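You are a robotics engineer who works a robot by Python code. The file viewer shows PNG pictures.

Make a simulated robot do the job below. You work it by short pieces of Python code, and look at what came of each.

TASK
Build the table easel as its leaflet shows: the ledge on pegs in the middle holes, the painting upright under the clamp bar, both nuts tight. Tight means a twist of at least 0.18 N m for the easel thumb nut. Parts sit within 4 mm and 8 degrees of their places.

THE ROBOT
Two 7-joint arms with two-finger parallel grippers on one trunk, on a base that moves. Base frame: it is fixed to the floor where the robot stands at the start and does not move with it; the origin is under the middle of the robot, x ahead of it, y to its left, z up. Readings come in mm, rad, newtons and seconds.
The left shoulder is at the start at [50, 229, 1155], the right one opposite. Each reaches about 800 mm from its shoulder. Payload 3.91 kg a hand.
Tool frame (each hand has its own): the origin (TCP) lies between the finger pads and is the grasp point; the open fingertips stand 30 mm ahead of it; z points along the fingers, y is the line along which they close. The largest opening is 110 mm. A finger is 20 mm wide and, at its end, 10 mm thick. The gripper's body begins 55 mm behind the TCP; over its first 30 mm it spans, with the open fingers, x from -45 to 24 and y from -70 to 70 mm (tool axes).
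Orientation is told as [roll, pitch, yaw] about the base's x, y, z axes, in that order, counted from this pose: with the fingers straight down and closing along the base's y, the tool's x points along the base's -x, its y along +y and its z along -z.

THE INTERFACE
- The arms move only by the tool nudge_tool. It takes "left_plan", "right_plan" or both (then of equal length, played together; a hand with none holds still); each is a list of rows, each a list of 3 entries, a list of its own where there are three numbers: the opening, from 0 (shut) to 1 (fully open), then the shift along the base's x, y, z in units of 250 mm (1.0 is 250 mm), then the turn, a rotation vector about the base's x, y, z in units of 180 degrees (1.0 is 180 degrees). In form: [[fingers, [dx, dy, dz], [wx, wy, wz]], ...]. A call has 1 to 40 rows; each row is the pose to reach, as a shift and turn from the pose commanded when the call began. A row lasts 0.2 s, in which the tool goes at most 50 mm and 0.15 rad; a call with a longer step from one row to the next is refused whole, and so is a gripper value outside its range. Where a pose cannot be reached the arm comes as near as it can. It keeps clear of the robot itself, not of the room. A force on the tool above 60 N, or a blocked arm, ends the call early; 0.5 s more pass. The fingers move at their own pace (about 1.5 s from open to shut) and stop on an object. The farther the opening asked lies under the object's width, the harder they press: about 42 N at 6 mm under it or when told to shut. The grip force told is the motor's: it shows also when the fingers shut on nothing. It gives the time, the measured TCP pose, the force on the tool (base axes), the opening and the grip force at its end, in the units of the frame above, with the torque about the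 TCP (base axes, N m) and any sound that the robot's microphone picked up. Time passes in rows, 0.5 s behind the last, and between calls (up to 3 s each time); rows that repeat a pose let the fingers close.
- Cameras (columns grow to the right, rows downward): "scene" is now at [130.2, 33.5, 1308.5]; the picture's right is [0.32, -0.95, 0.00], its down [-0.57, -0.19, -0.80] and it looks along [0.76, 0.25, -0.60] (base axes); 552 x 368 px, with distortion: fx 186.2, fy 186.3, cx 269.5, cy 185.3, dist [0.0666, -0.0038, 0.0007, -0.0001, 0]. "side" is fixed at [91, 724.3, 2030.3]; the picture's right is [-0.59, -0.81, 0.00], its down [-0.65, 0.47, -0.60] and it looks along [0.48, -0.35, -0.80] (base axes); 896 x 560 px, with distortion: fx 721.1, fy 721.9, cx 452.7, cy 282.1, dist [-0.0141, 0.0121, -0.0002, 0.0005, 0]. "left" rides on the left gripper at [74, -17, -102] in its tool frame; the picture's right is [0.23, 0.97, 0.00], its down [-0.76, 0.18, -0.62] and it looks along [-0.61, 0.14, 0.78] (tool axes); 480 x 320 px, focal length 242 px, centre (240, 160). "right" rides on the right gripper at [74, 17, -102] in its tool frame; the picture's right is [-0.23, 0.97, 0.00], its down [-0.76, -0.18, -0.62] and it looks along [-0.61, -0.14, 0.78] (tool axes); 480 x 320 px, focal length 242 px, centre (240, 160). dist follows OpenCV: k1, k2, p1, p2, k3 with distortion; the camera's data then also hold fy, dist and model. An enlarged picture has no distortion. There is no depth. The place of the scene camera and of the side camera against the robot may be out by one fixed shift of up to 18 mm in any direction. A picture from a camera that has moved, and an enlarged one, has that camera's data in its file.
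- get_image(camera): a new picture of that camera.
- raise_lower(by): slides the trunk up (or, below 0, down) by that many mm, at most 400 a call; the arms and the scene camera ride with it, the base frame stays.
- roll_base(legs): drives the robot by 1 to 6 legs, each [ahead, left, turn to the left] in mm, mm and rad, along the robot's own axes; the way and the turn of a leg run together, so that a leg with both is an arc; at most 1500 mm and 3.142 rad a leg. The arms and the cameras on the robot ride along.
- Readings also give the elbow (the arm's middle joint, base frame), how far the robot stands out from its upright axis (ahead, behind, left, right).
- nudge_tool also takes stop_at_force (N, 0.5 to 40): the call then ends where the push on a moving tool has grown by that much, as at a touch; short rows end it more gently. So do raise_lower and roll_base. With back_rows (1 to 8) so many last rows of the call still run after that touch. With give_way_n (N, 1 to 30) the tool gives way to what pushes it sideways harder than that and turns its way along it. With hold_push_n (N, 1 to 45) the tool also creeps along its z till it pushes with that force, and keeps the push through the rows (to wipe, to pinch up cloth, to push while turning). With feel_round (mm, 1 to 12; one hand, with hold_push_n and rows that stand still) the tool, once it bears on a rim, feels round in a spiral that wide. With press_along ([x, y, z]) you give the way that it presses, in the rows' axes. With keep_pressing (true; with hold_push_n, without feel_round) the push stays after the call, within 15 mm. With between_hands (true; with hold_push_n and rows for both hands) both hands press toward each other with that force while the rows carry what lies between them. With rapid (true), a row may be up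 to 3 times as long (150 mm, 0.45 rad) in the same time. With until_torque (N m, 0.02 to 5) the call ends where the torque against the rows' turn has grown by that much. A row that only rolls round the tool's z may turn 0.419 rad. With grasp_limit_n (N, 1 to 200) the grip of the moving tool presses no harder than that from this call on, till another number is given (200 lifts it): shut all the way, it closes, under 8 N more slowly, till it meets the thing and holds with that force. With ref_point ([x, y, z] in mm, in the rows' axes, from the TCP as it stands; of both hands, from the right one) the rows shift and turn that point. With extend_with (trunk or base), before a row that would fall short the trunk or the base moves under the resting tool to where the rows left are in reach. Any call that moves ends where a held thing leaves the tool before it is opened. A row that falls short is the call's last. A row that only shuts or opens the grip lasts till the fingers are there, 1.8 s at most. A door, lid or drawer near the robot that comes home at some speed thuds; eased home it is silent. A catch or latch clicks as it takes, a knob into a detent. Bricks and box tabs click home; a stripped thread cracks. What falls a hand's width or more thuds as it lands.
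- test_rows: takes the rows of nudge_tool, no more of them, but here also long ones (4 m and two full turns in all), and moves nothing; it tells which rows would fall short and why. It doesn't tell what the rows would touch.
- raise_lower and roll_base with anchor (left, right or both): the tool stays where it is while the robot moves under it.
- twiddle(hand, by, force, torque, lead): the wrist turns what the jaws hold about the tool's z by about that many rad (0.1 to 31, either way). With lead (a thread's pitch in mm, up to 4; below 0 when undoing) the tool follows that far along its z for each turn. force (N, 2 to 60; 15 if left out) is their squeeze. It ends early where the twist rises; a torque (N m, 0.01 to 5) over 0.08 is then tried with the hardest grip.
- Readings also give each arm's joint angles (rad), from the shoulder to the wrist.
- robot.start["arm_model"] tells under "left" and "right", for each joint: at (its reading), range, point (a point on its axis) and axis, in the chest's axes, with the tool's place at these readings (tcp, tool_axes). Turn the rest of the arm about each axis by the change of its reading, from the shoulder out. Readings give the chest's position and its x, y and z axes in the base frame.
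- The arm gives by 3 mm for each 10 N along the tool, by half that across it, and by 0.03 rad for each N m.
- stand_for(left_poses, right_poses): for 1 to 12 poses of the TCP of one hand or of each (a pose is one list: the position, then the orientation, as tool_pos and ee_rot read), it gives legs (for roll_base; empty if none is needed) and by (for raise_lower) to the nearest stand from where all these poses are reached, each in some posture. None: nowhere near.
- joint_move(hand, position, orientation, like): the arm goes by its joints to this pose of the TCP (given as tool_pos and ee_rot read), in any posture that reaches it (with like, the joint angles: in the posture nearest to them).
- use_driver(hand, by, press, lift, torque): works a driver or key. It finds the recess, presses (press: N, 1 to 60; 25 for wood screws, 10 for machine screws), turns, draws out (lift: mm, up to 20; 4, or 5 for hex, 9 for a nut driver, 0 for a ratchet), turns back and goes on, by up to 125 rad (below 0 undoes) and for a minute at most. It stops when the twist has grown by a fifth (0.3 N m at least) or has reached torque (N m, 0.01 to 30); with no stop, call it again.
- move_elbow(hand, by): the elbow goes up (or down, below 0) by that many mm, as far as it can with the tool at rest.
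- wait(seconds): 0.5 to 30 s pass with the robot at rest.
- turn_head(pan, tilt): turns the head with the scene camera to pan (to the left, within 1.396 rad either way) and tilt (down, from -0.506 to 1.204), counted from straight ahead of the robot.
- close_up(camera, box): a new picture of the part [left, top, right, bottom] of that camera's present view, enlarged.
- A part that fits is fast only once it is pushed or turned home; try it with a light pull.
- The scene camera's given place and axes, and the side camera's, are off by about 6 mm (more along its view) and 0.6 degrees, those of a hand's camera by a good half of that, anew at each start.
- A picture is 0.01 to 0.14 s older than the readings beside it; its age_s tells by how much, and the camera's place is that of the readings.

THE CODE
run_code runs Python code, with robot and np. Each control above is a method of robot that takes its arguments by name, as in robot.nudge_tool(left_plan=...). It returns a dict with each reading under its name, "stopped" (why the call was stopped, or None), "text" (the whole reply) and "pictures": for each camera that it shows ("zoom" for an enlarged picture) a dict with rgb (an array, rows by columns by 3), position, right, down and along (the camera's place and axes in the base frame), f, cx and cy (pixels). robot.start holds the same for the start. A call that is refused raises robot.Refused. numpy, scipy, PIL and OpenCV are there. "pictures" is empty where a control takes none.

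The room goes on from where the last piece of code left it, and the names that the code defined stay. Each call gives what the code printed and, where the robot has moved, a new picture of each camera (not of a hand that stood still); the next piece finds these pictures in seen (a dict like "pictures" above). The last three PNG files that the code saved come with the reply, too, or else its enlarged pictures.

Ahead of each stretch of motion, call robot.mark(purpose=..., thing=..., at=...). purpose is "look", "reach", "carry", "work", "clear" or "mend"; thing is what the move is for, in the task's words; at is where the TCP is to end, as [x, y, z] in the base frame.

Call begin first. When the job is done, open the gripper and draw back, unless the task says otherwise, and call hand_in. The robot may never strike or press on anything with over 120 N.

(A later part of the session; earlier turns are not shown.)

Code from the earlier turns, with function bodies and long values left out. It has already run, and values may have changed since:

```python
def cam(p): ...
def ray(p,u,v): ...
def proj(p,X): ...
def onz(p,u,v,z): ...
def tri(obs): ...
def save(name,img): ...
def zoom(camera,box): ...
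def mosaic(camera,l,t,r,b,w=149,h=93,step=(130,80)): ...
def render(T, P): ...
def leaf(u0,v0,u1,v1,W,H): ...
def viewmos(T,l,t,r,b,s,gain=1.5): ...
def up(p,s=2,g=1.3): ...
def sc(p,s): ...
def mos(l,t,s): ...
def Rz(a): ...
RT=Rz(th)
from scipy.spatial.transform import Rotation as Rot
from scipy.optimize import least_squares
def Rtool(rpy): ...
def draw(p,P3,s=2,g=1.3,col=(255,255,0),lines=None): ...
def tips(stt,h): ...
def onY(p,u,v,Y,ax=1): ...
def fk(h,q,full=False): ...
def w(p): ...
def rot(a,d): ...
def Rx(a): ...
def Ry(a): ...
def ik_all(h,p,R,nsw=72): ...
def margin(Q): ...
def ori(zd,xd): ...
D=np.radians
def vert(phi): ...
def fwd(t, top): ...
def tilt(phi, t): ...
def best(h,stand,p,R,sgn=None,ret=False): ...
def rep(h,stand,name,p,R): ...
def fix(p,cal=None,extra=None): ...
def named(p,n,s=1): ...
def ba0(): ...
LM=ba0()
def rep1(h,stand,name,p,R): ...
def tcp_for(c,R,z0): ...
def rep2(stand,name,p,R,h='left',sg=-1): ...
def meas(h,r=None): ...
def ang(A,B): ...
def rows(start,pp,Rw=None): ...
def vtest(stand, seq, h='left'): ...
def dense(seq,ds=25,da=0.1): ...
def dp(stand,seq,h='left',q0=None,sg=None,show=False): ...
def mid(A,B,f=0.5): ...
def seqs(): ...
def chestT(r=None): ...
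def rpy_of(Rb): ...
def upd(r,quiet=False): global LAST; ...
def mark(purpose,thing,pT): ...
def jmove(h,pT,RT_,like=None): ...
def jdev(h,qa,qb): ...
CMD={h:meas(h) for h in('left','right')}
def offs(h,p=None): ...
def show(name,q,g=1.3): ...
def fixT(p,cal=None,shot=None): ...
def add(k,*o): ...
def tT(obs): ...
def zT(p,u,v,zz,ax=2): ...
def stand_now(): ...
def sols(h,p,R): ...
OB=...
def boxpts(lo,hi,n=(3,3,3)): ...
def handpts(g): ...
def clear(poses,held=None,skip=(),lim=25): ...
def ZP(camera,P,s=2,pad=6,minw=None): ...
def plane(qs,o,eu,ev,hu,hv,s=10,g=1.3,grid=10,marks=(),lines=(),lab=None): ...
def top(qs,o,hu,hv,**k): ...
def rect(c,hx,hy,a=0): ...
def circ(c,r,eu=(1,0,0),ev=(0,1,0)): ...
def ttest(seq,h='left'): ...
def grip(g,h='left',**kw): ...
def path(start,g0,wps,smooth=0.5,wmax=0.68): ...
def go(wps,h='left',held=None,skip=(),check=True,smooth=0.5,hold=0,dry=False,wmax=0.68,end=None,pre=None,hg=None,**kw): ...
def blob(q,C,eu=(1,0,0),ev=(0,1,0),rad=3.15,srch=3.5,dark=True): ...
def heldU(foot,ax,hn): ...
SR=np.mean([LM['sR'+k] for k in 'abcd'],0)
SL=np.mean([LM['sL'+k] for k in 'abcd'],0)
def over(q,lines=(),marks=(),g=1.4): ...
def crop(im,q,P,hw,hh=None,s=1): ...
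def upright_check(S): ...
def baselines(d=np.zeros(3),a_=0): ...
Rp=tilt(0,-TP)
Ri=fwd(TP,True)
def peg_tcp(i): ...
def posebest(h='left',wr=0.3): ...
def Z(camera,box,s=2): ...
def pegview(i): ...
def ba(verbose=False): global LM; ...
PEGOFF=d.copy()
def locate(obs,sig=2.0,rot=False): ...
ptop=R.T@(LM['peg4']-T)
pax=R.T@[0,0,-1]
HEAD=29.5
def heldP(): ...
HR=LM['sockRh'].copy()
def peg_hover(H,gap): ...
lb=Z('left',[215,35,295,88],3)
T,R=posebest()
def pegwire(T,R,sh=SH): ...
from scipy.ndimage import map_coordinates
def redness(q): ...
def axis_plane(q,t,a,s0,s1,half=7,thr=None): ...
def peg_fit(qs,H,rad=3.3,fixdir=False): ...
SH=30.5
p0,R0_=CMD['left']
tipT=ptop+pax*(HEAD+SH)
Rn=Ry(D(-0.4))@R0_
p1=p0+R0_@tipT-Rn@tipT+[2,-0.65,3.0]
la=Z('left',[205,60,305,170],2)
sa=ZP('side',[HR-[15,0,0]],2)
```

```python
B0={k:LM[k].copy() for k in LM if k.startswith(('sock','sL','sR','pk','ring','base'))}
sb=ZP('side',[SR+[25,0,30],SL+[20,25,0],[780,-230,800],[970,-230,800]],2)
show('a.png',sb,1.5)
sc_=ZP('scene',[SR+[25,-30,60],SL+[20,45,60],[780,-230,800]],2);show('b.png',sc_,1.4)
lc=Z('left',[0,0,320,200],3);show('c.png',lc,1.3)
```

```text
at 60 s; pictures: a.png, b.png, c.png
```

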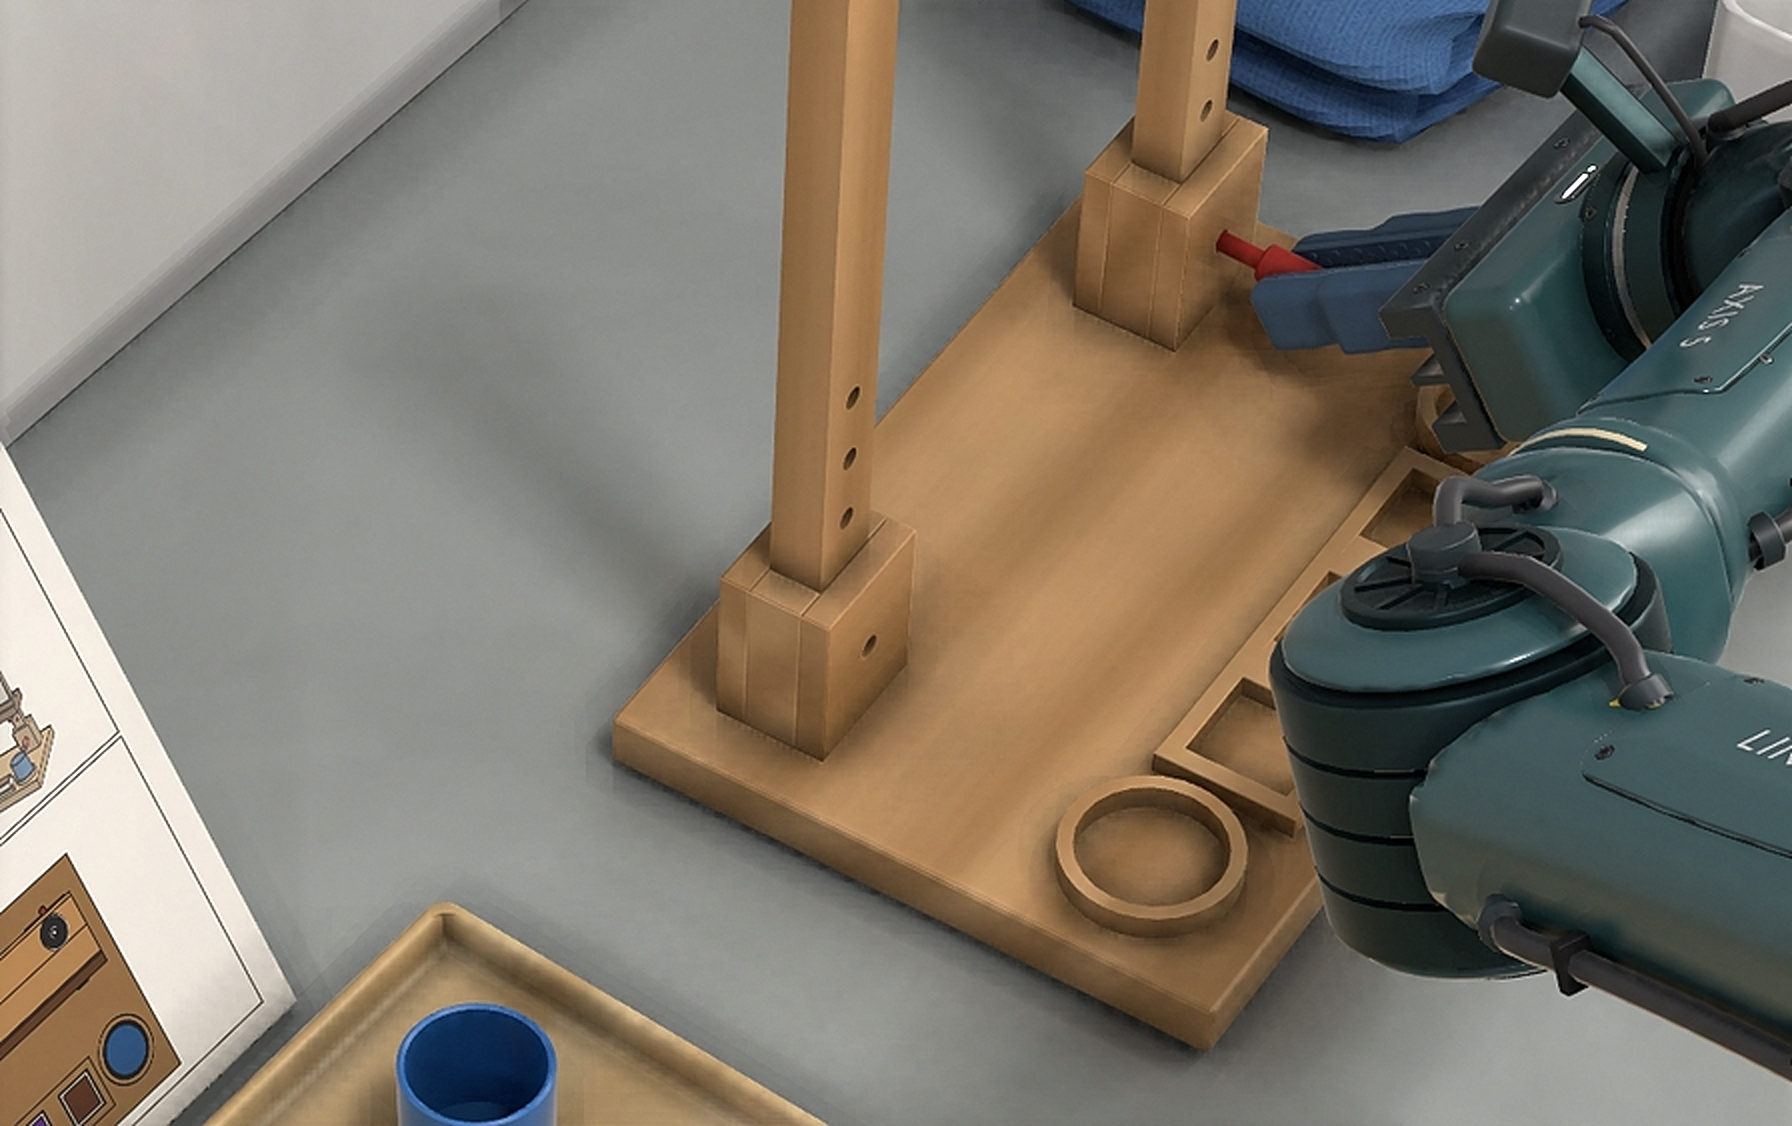

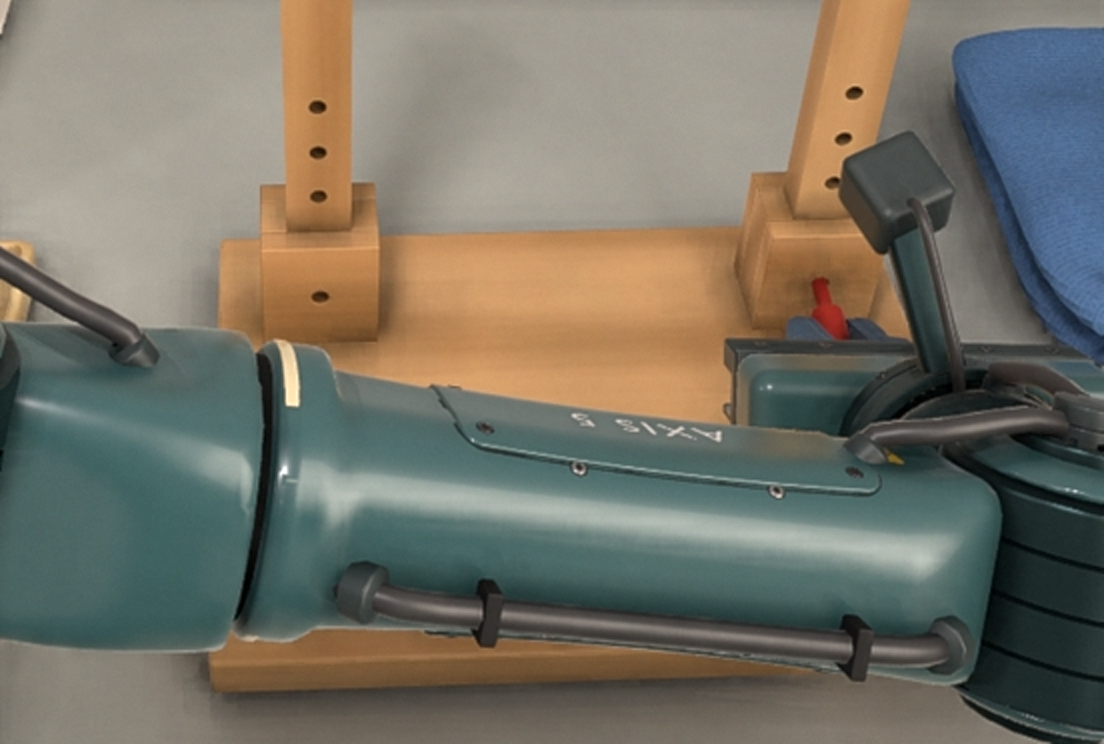

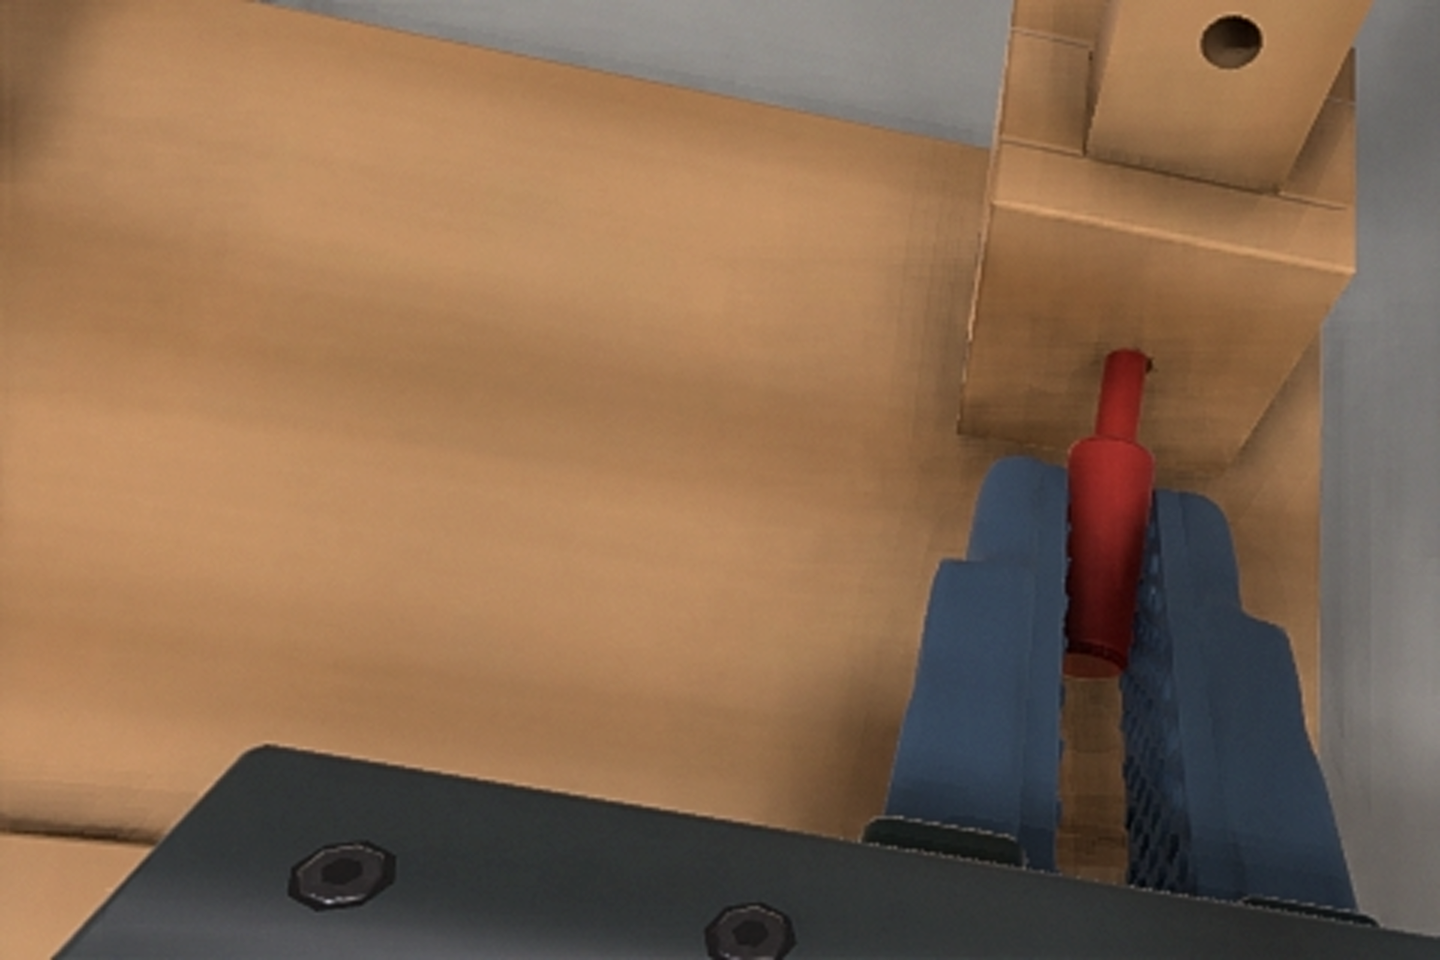

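```python
SR=np.mean([B0['sR'+k] for k in 'abcd'],0);SL=np.mean([B0['sL'+k] for k in 'abcd'],0)
E0=np.r_[((SL+SR)/2)[:2],0];yaw0=np.degrees(np.arctan2(-(SL-SR)[0],(SL-SR)[1]));print(E0,yaw0)
EM={k:Rz(D(-yaw0))@(v-E0) for k,v in B0.items()}
for s_,y in(('L',95),('R',-95)):
    for i,zz in enumerate((889.6,911.6,933.6)): EM['h%s%d'%(s_,i+1)]=np.array([-7.7,y,zz])
print({k:np.round(v,1) for k,v in EM.items()})
EP=[E0[0],E0[1],yaw0]
def ew(p,ep=None):
    ep=EP if ep is None else ep;return Rz(D(ep[2]))@np.array(p,float)+[ep[0],ep[1],0]
def efit(obs,full=False):
    def res(x):
        r=[]
        for q,u,v,k in obs:
            p=EM[k] if isinstance(k,str) else np.array(k,float)
            if full: p=Rot.from_rotvec(np.r_[D(x[4:6]),0]).as_matrix()@(p-[0,0,801])+[0,0,801+x[3]]
            P=ew(p,x);f=fixT(q);r.append((proj(f,P)[0]-[u,v])*np.linalg.norm(P-f['position'])/f['f'])
        return np.concatenate(r)
    s=least_squares(res,np.r_[EP,np.zeros(3 if full else 0)],loss='soft_l1',f_scale=0.4);print('easel',s.x,'res',np.round(s.fun,1));return s.x
ob=[(sb,869,646,'sockLh'),(sb,846,517,'hL1'),(sb,849,458,'hL2'),(sb,852,397,'hL3'),(sb,1206,110,'hR1'),(sb,1212,49,'hR2'),(sb,613,720,'baseBL'),(sb,1215,1013,'baseFL'),(sb,1152,846,'ringL'),(sb,1184,749,'pk1d'),(sb,1243,678,'pk1c'),
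(sc_,320,296,'sockLh'),(sc_,318,196,'hL1'),(sc_,318,152,'hL2'),(sc_,317,107,'hL3'),(sc_,843,138,'hR2'),(sc_,854,93,'hR3')]
efit(ob,True);EP=list(efit(ob))
print(ew(EM['sockRh']),ew(EM['sockLh']))
```

```text
[ 930.15 -365.      0.  ] -0.08337565129857058
{'sockLh': array([-17.3,  95. , 845.8]), 'sockRh': array([-17.2, -94.8, 845.8]), 'sockLc': array([-17.3, 117.6, 870.5]), 'sockRc': array([-16.8, -71.7, 870.5]), 'baseFL': array([-149.3,  134.5,  817.5]), 'baseFLb': array([-148.7,  133.2,  800.8]), 'baseBL': array([ 38.8, 134. , 817.5]), 'ringL': array([-110.2,  100.1,  826.5]), 'sLa': array([ -7.8, 107.2, 871.1]), 'sLb': array([ -8. ,  82.9, 871.2]), 'sLc': array([  7.8,  83. , 871.2]), 'sLd': array([  7.9, 107.2, 871.1]), 'sRa': array([ -8.1, -82.7, 871.2]), 'sRb': array([  -8.1, -107.1,  871.2]), 'sRc': array([   8.1, -107.4,  871.1]), 'sRd': array([  8.1, -83.1, 871.1]), 'ringR': array([-109.9, -100.3,  826.5]), 'pk1a': array([-130.5,   63.7,  826.2]), 'pk1d': array([-99.4,  63.6, 826.2]), 'pk1b': array([-130.6,   32.5,  826.3]), 'pk1c': array([-99.2,  32.4, 826.2]), 'pk2a': array([-130.7,   15.7,  826.2]), 'pk2b': array([-130.8,  -15.7,  826.1]), 'pk3b': array([-131. ,  -63.8,  826.2]), 'pk3c': array([-99.4, -63.7, 826.2]), 'hL1': array([ -7.7,  95. , 889.6]), 'hL2': array([ -7.7,  95. , 911.6]), 'hL3': array([ -7.7,  95. , 933.6]), 'hR1': array([ -7.7, -95. , 889.6]), 'hR2': array([ -7.7, -95. , 911.6]), 'hR3': array([ -7.7, -95. , 933.6])}
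easel [ 939.71 -363.72    4.26   -0.31   -0.07   -0.18] res [ 0.2  0.  -0.  -0.   0.1 -0.1  0.2 -0.1 -0.2 -0.   0.1  0.2  0.6  0.2 -0.8  1.   0.   1.   0.4 -0.  -0.2 -0.1  0.1  0.2  0.2 -0.2  0.  -0.1  0.2 -0.4 -0.1
 -0.1 -0.2 -0.3]
easel [ 939.21 -363.46    4.23] res [ 0.3 -0.1 -0.  -0.2  0.1 -0.3  0.1 -0.3 -0.1  0.   0.2  0.2  0.7  0.3 -0.7  0.8  0.2  0.8  0.6 -0.2  0.  -0.2 -0.2  0.   0.  -0.5 -0.1 -0.4  0.1 -0.7 -0.1
 -0.1 -0.2 -0.3]
[ 929.01 -459.24  845.81] [ 914.91 -269.96  845.82]
at 60 s; pictures: none, as the robot has not moved
```

```python
p0,Rn=CMD['left']
mark('mend','peg',p0+[-16,0,-1])
r=go([(p0+[-16,-0.3,0],Rn,None,18),(p0+[-16,-0.3,-1.0],Rn,None,5)],skip=('sockR','base'),hg=11,check=False,smooth=0.2,hold=3)
print(r['text'])
def easel_auto(qs,keys=('sockLh','hL1','hL2','hL3','hR1','hR2','hR3'),srch=3.0,guess=None,full=False):
    global EP
    ob=[];ep=guess or EP;ey=Rz(D(ep[2]))@[0,1,0]
    for q in qs:
        for k in keys:
            P=ew(EM[k],ep);uv=proj(fixT(q),P)[0];H_,W_,_=q['rgb'].shape
            if not(30<uv[0]<W_-30 and 30<uv[1]<H_-30): continue
            uv,Pb,rr,e=blob(q,P,ey,(0,0,1),rad=3.2,srch=srch)
            ok=e<0.17 and abs(rr-3.2)<0.3
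            if ok: ob.append((q,*uv,k))
            else: print('skip',q['name'],k,round(rr,2),round(e,2))
    print([(o[0]['name'],o[3]) for o in ob]);EP=list(efit(ob,full)[:3]);return ob
def easel_pics():
    return ZP('side',[ew([0,110,830]),ew([0,-110,950]),ew([-30,0,830])],2),ZP('scene',[ew([0,120,830]),ew([0,-120,950])],2)
sb,sc_=easel_pics();show('a.png',sb,1.5)
la=Z('left',[205,60,305,170],2);show('b.png',la,1.5)
```

```text
10 rows
t 62.4 stopped: None | L [ 863.29 -460.76  857.9 ] dcmd [ 0.07 -0.61  0.77] drot [-0.26  0.17  0.12] gap 10.3 gripF 41.9
   F [0.03 0.1  0.  ] M [0.02 0.02 0.  ] q [ 1.03 -0.   -1.61  1.19  0.09 -1.42 -1.4 ] elbow [ 685. -168. 1043.] chest z 1202.0
   > left joints allow a turn about the tool's z of: [2.094, -3.665]
clock: 62.4
left_tool_pos: [958.6, -196.6, 857.9]
left_ee_rot: [0.008, 0.964, -2.845]
left_force: [0.0, 0.1, 0.0]
left_mean force: [0.39, 0.05, -0.64]
left_ft_torque: [0.01, 0.02, 0.0]
left_finger_gap: 10.3
left_grip_force: 41.9
left_joint angles: [1.028, -0.003, -1.609, 1.187, 0.091, -1.419, -1.396]
left_elbow: [704.4, 33.1, 1042.8]
right_tool_pos: [604.5, -430.4, 760.5]
right_ee_rot: [0.177, 0.243, -0.889]
right_force: [0.4, -0.2, 0.4]
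right_mean force: [0.02, -0.06, -0.39]
right_ft_torque: [0.02, -0.01, -0.05]
right_finger_gap: 110.0
right_grip_force: 0.0
right_joint angles: [-0.545, 0.422, 0.061, 2.175, -2.452, 1.56, -2.035]
right_elbow: [310.4, -538.3, 950.9]
left joints allow a turn about the tool's z of: [2.094, -3.665]
trunk travel left (down, up): [-425.0, 78.0]
robot x, y, heading: [389.0, -179.7, 0.01]
stands out: [604.0, 295.0, 295.0, 419.0]
chest position: [387.5, -178.6, 1202.0]
chest axes: [[1.0, 0.0052, 0.0], [-0.0052, 1.0, 0.0], [0.0, 0.0, 1.0]]
head pan, tilt: [0.321, 0.639]
at 62 s; pictures: scene, left, side, a.png, b.png
```

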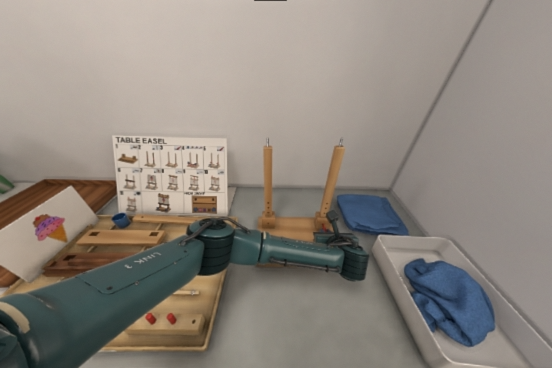

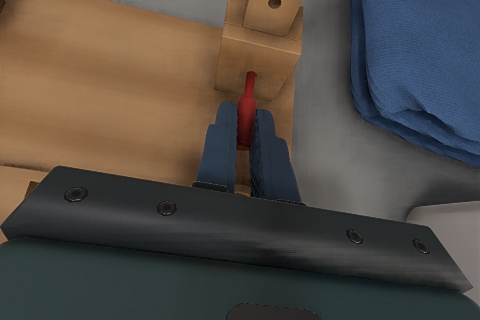

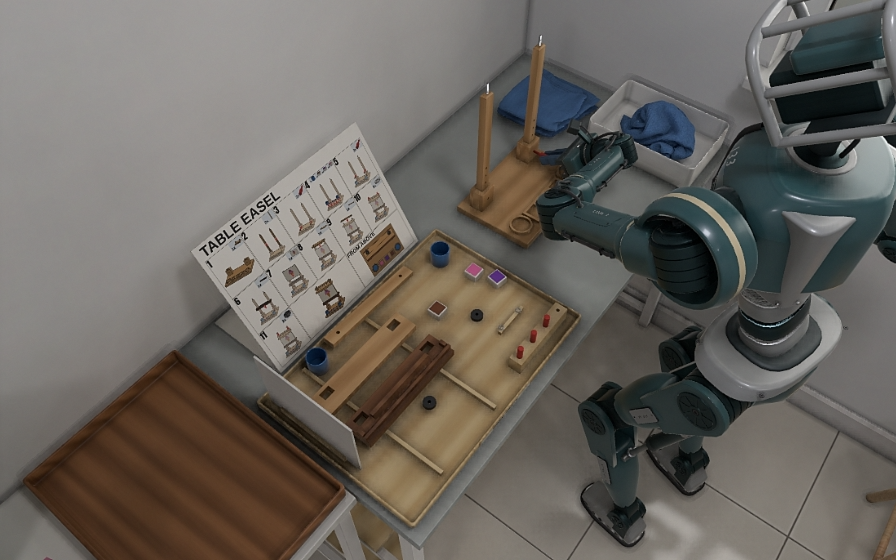

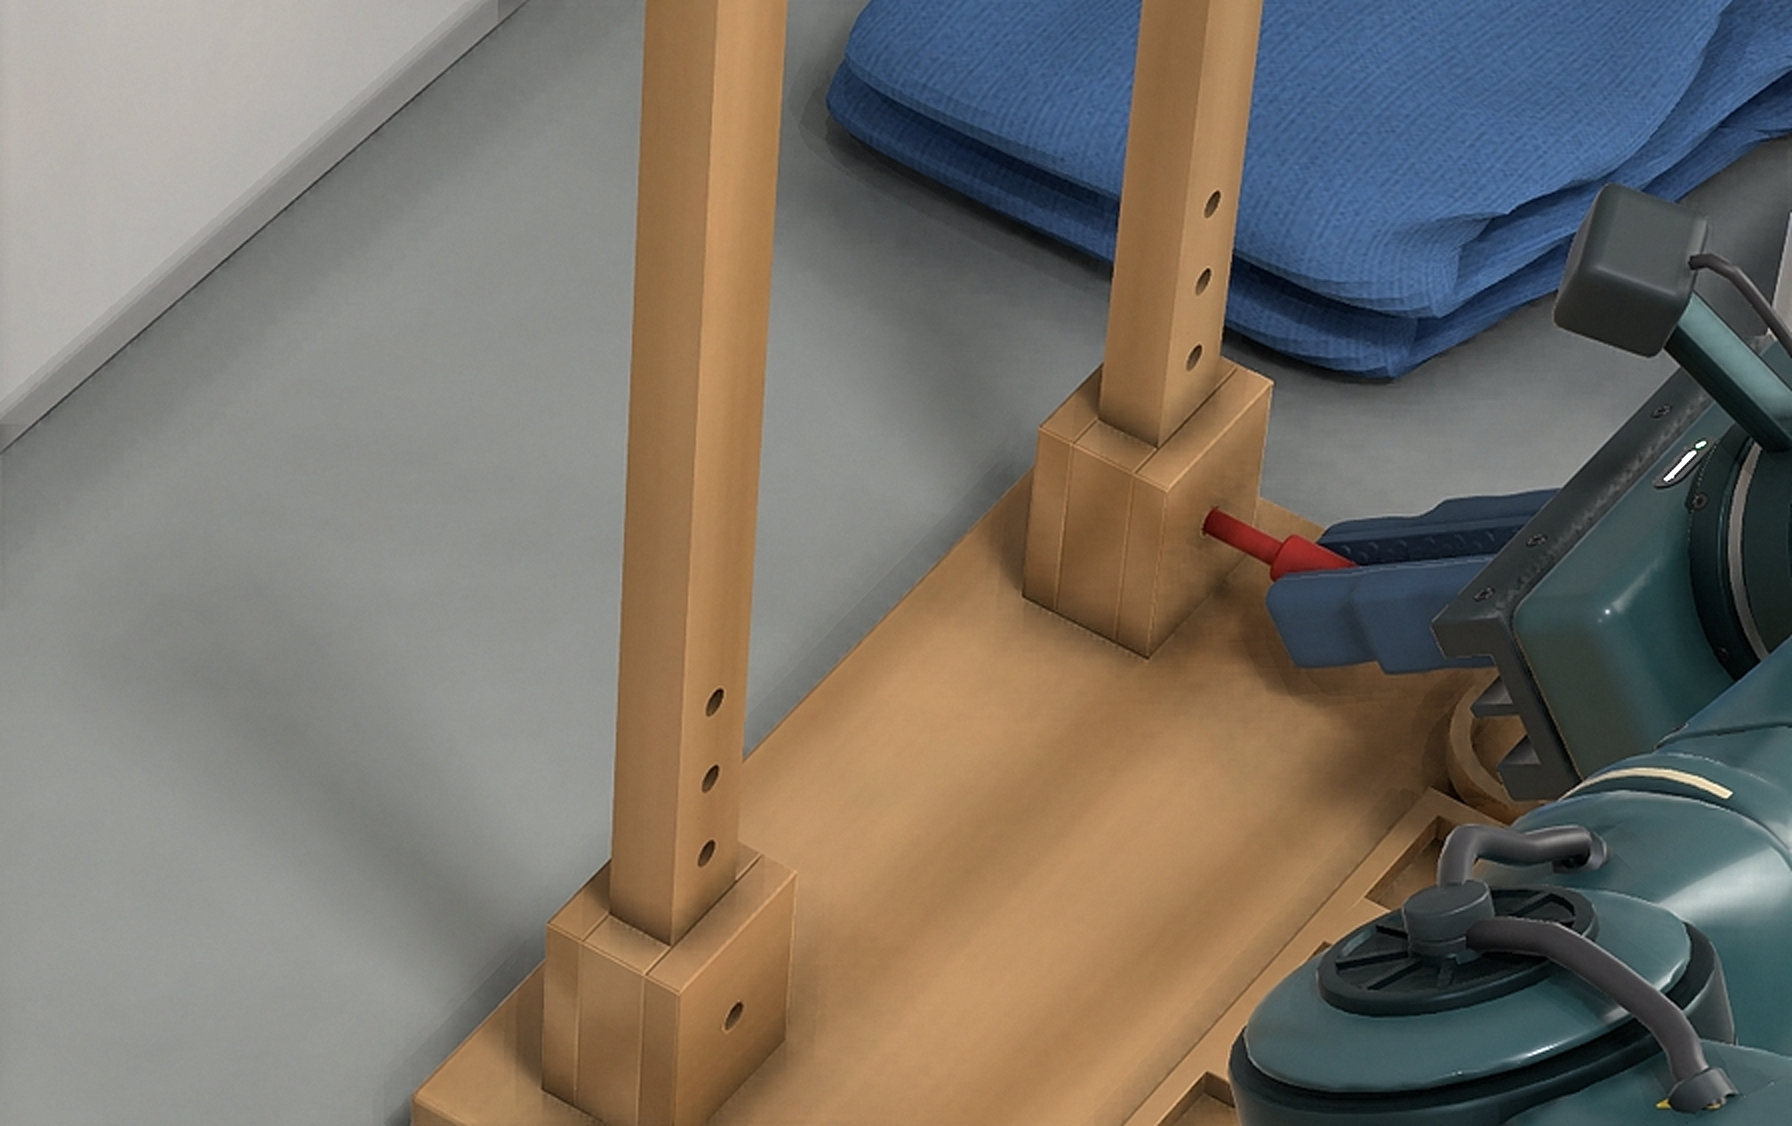

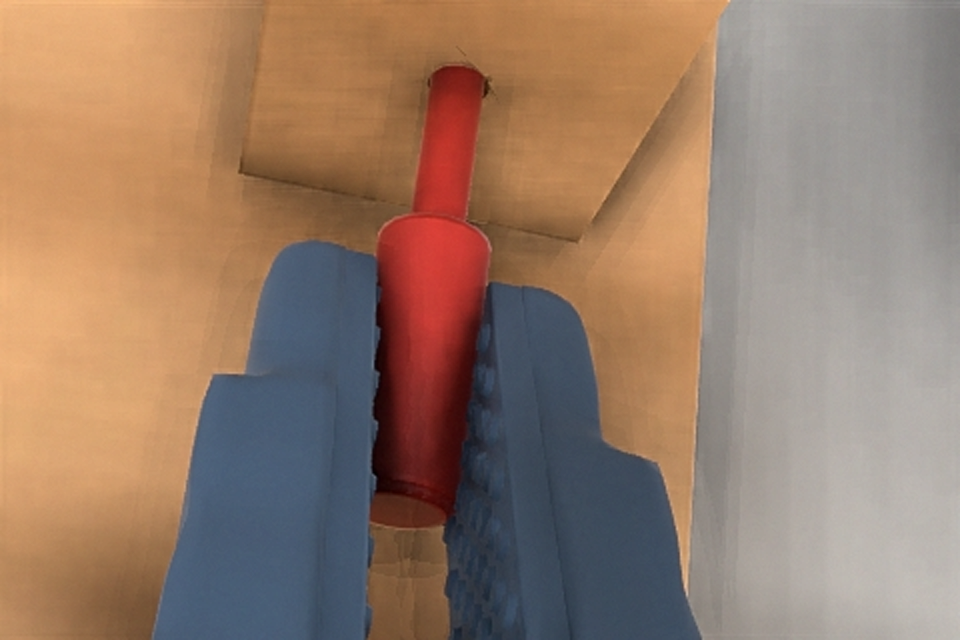

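```python
ob=[(sb,734,1015,'sockLh'),(sb,706,853,'hL1'),(sb,710,778,'hL2'),(sb,714,702,'hL3'),(sb,1194,357,'hR1'),(sb,1203,281,'hR2'),(sb,1212,204,'hR3')]
EP=list(efit(ob));ob=easel_auto([sb,sc_])
H=ew(EM['sockRh']);print('hole',H)
T,R=posebest();t=T+R@ptop;a=R@pax
sa=ZP('side',[H-[15,0,0]],2)
PL=[axis_plane(q,t,a,HEAD+3,HEAD+17) for q in(la,sa)]
def at(X): 
    A=np.array([n[1:] for n,o,_ in PL]);b=np.array([n@o-n[0]*X for n,o,_ in PL]);return np.linalg.lstsq(A,b,rcond=None)[0]
print(at(H[0]-10)-H[1:],at(H[0])-H[1:],[p[2] for p in PL],'shoulder X',t[0]+HEAD)
hq=Z('left',[212,50,292,103],3);show('b.png',hq,1.5)
```

```text
easel [ 932.37 -364.1     1.43] res [ 0.1  0.4 -0.1 -0.1 -0.  -0.1  0.  -0.2 -0.1  0.1 -0.   0.1  0.1 -0.1]
[('side', 'sockLh'), ('side', 'hL1'), ('side', 'hL2'), ('side', 'hL3'), ('side', 'hR1'), ('side', 'hR2'), ('side', 'hR3'), ('scene', 'sockLh'), ('scene', 'hL1'), ('scene', 'hL2'), ('scene', 'hL3'), ('scene', 'hR1'), ('scene', 'hR2'), ('scene', 'hR3')]
easel [ 932.26 -364.29    1.42] res [ 0.4  0.2  0.1 -0.2  0.2 -0.2  0.2 -0.3  0.3 -0.1  0.3 -0.1  0.3 -0.2 -0.4  0.1 -0.2 -0.2 -0.2 -0.3 -0.1 -0.3 -0.1 -0.1 -0.2 -0.2 -0.2 -0.2]
hole [ 917.38 -459.45  845.81]
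[-0.92 -0.71] [-0.82 -0.7 ] [np.float64(5.680000000000004), np.float64(5.880000000000006)] shoulder X 896.7814355676239
at 62 s; pictures: b.png
```

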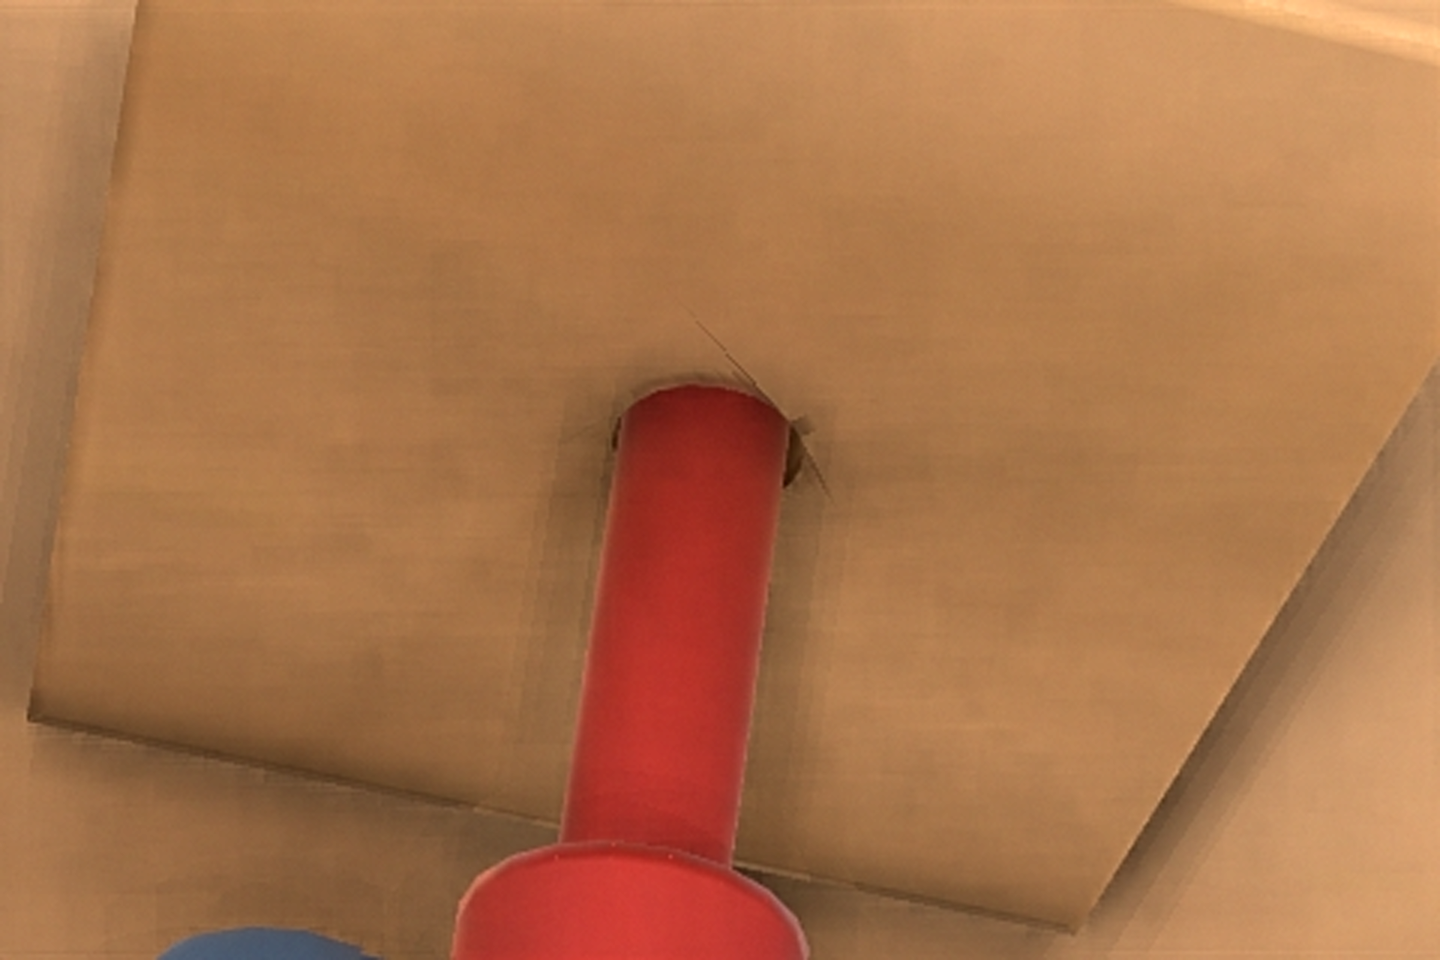

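```python
p0,Rn=CMD['left'];tipT=ptop+pax*(HEAD+SH-5)
Rn2=Rz(D(EP[2]))@Rn;ex=Rz(D(EP[2]))@[1,0,0]
p1=p0+Rn@tipT-Rn2@tipT+[0,0,-0.3]
mark('work','peg',p1+ex*20)
r=go([(p1,Rn2,None,10),(p1+ex*8,Rn2,None,12)],skip=('sockR','base'),hg=11,check=False,smooth=0.2,hold=3)
print('meanF',RT.T@np.array(r['left_mean force']))
sb,sc_=easel_pics();ob=easel_auto([sb,sc_],srch=4)
hq=Z('left',[205,60,305,127],2);show('b.png',hq,1.5)
```

```text
9 rows
t 64.3 stopped: None | L [ 870.52 -461.34  857.3 ] dcmd [-0.7   0.08  0.47] drot [-0.27  0.27 -0.27] gap 10.3 gripF 41.9
   F [-0.24  0.59 -0.2 ] M [-0.    0.03  0.01] q [ 1.03 -0.02 -1.6   1.14  0.1  -1.41 -1.4 ] elbow [ 684. -175. 1043.] chest z 1202.0
   > left joints allow a turn about the tool's z of: [2.094, -4.014]
meanF [ 0.23  0.12 -1.04]
[('side', 'sockLh'), ('side', 'hL1'), ('side', 'hL2'), ('side', 'hL3'), ('side', 'hR1'), ('side', 'hR2'), ('side', 'hR3'), ('scene', 'sockLh'), ('scene', 'hL1'), ('scene', 'hL2'), ('scene', 'hL3'), ('scene', 'hR1'), ('scene', 'hR2'), ('scene', 'hR3')]
easel [ 932.47 -364.3     1.55] res [ 0.5  0.1  0.2 -0.2  0.2 -0.3  0.2 -0.3  0.2 -0.1  0.3 -0.   0.4 -0.1 -0.3  0.2 -0.2 -0.3 -0.2 -0.3 -0.2 -0.4 -0.2 -0.2 -0.2 -0.2 -0.2 -0.2]
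at 64 s; pictures: scene, left, side, b.png
```

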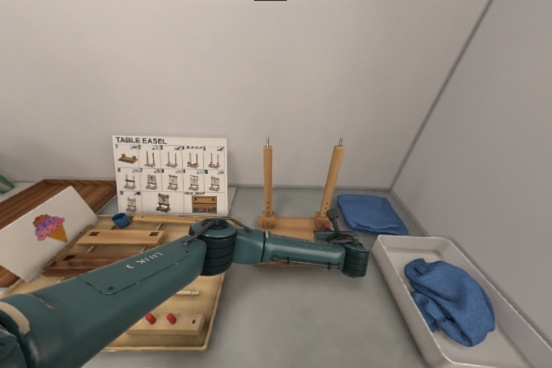

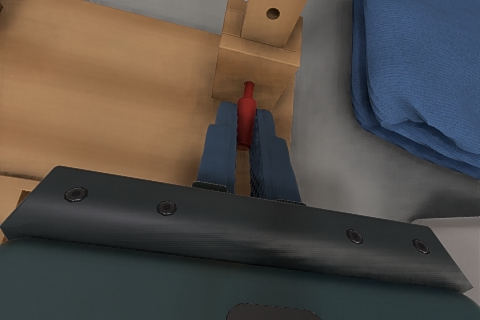

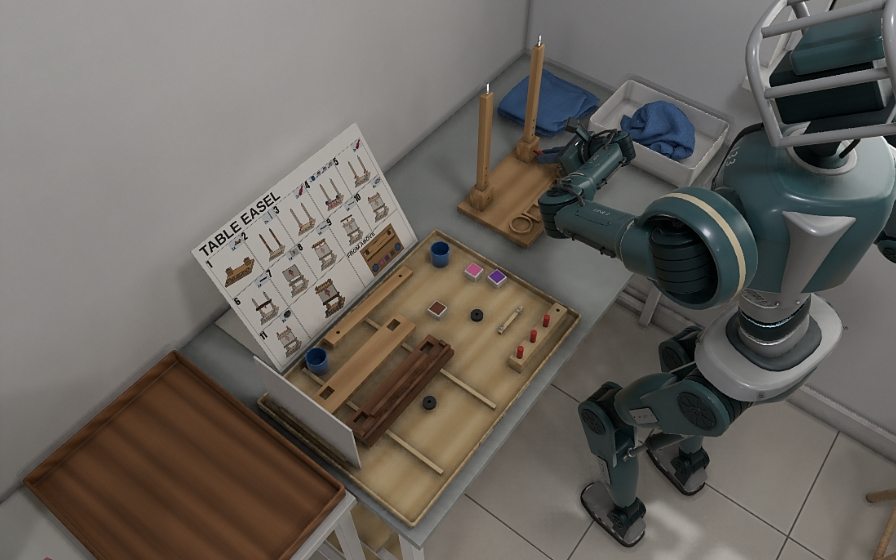

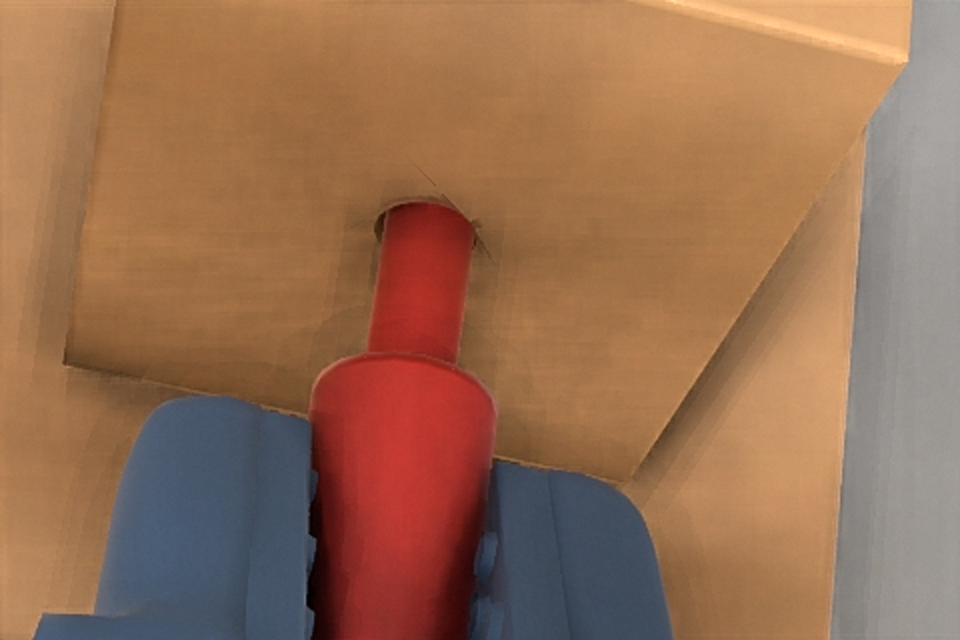

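```python
def remain(q,hole_top,sh_top,H):
    # top edges of the hole and of the head's shoulder, seen from the hand
    f=fixT(q);o,d1=ray(f,*hole_top);_,d2=ray(f,*sh_top);T,R=f['toolf']
    zc=(T+R@(ptop+pax*HEAD))[2]
    A=o+d1*(zc+3.3-o[2])/d1[2];B=o+d2*(zc+5.6-o[2])/d2[2];return A[0]-B[0],B[0]-(T+R@(ptop+pax*HEAD))[0]
print(remain(hq,(427,199),(413,352),H))
p0,Rn=CMD['left'];ex=Rz(D(EP[2]))@[1,0,0]
rem=remain(hq,(427,199),(413,352),H)[0]
r=go([(p0+ex*3+[0,0.2,-0.3],Rn,None,12),(p0+ex*(rem+0.8)+[0,0.25,-0.45],Rn,None,14)],skip=('sockR','base'),hg=11,check=False,smooth=0.2,hold=3)
print('meanF',RT.T@np.array(r['left_mean force']))
sb,sc_=easel_pics();ob=easel_auto([sb,sc_],srch=4)
H=ew(EM['sockRh']);sa=ZP('side',[H-[15,0,0]],2);save('a.png',crop(over(sa,g=1.7),sa,H-[5,0,0],250,180,2))
hq=Z('left',[205,60,305,127],2);show('b.png',hq,1.5)
```

```text
(np.float64(12.337041428348243), np.float64(-0.22130300212211296))
near: {'upR': (7.1, 5, (10, 6, 30))}
9 rows
t 66.2 stopped: None | L [ 883.95 -460.73  856.7 ] dcmd [-0.41  0.09  0.32] drot [-0.2   0.33 -0.18] gap 10.3 gripF 42.3
   F [-1.12  0.44  0.1 ] M [-0.01  0.    0.01] q [ 1.04 -0.03 -1.59  1.09  0.1  -1.36 -1.42] elbow [ 681. -179. 1048.] chest z 1202.0
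   > left joints allow a turn about the tool's z of: [2.094, -4.363]
meanF [-1.18  0.4   0.08]
skip scene hR2 3.09 0.42
[('side', 'sockLh'), ('side', 'hL1'), ('side', 'hL2'), ('side', 'hL3'), ('side', 'hR1'), ('side', 'hR2'), ('side', 'hR3'), ('scene', 'sockLh'), ('scene', 'hL1'), ('scene', 'hL2'), ('scene', 'hL3'), ('scene', 'hR1'), ('scene', 'hR3')]
easel [ 932.28 -364.29    1.45] res [ 0.5  0.1  0.2 -0.2  0.2 -0.2  0.2 -0.3  0.2 -0.   0.2 -0.1  0.3 -0.2 -0.4  0.1 -0.2 -0.3 -0.2 -0.4 -0.2 -0.4 -0.2 -0.2 -0.2 -0.3]
at 66 s; pictures: scene, left, side, a.png, b.png
```

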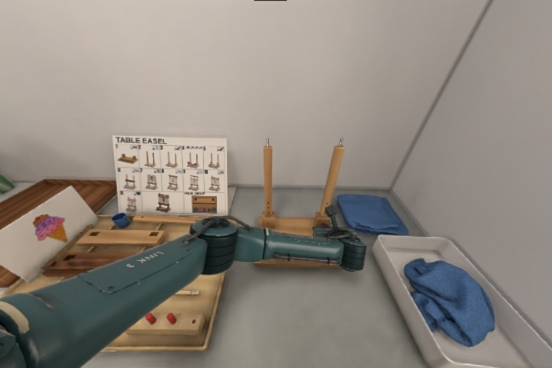

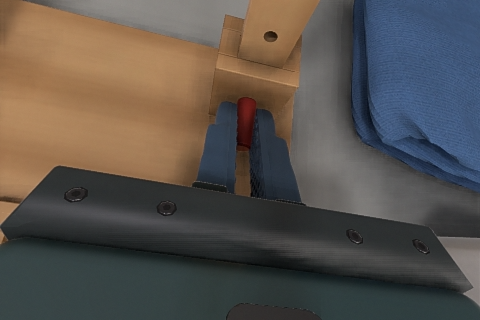

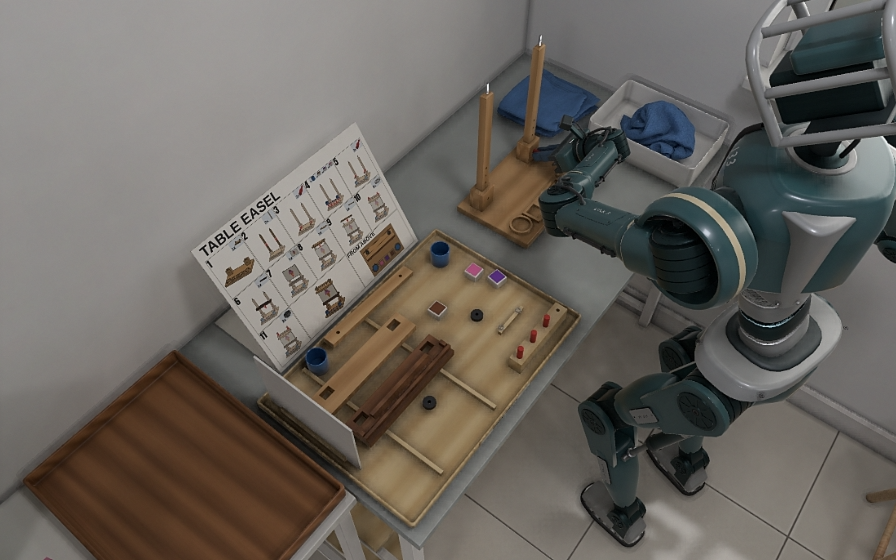

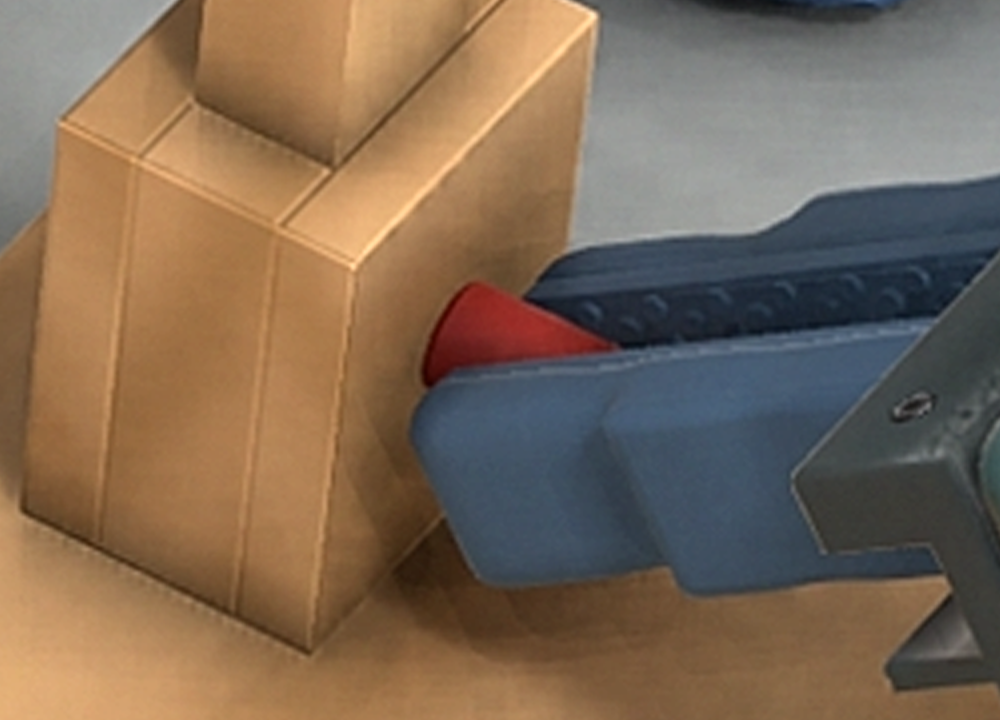

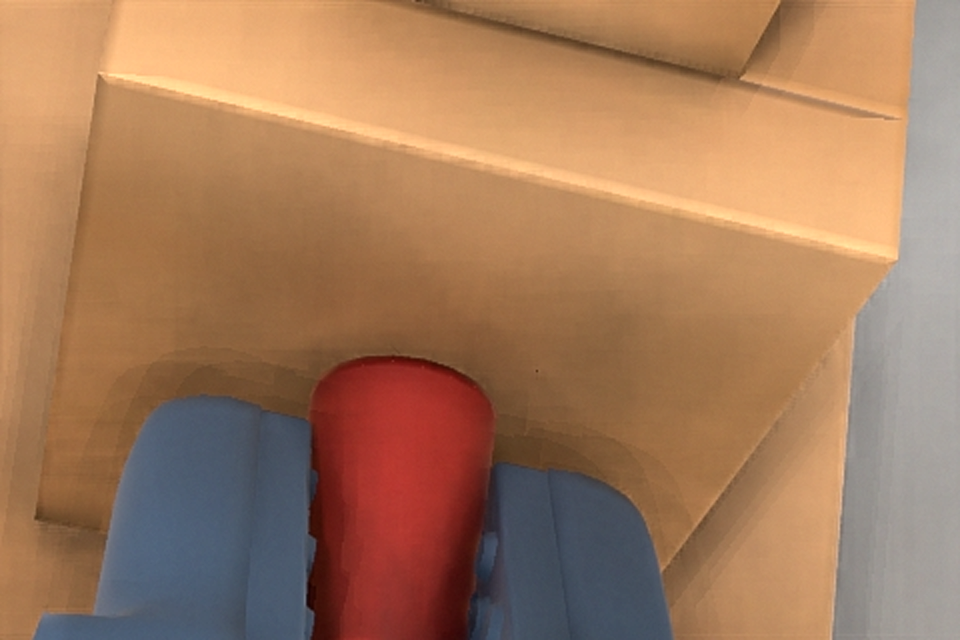

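```python
def set_easel_obs():
    for s_,y in(('L',95),('R',-95)):
        c_=ew([0,y,0]);OB['sock'+s_]=([c_[0]-18,c_[1]-23,817],[c_[0]+18,c_[1]+23,871]);OB['up'+s_]=([c_[0]-8,c_[1]-12,820],[c_[0]+8,c_[1]+12,1152])
set_easel_obs()
p0,Rn=CMD['left']
print('peg in hand vs hole',p0+Rn@(ptop+pax*HEAD)-H)
mark('clear','peg',p0+[-25,0,35])
r=go([(p0+[-25,0,35],Rn,28,100)],pre=28,check=False,smooth=0.3,skip=('sockR','base'))
sa=ZP('side',[H-[15,0,0]],2);ey=Rz(D(EP[2]))@[0,1,0]
save('a.png',crop(over(sa,[circ(H,5.6,ey,(0,0,1)),circ(H-ex*HEAD,5.6,ey,(0,0,1))],g=1.7),sa,H-[10,0,0],250,180,2))
OB['pegR']=([H[0]-30,H[1]-6,840],[H[0],H[1]+6,852])
g=peg_tcp(3)+PEGOFF+[-0.6,0,0.4]
mark('reach','peg',g)
wps=[([790,-350,930],mid(Rp,Ri,0.72),28,220),([700,-170,935],mid(Rp,Ri,0.28),28,220),(g+[0,0,42],Rp,28,200),(g,Rp,28,55)]
r=go(wps)
l8=Z('left',[40,40,290,170],3);save('b.png',over(l8,marks=[LM['peg1'],LM['peg2'],LM['peg3']]))
```

```text
peg in hand vs hole [ 0.46 -1.08  0.99]
5 rows
t 68.1 stopped: None | L [ 859.42 -461.49  890.4 ] dcmd [ 0.06 -0.68 -0.98] drot [ 0.04 -0.18  0.09] gap 28.2 gripF 0.1
   F [-0.3  0.4 -0.3] M [-0.02  0.01 -0.02] q [ 1.06  0.   -1.57  1.26  0.12 -1.51 -1.43] elbow [ 688. -172. 1052.] chest z 1202.0
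   > left joints allow a turn about the tool's z of: [2.094, -3.665]
near: {'peg3': (7.5, 17, (0, 14, 13)), 'pegblock': (6.0, 17, (10, 14, 30)), 'peg2': (8.9, 17, (0, -30, 5))}
18 rows
t 72.1 stopped: None | L [635.77 -68.7  873.9 ] dcmd [-0.8   1.11 -0.38] drot [-0.09  0.01 -0.01] gap 28.2 gripF 0.0
   F [ 0.43 -0.65  0.5 ] M [-0.01 -0.01 -0.02] q [ 0.6   1.22 -1.06  2.02  1.64 -1.66 -2.12] elbow [ 589.  176. 1107.] chest z 1204.8
   > left joints allow a turn about the tool's z of: [0.873, -5.061]
at 72 s; pictures: scene, left, side, a.png, b.png
```

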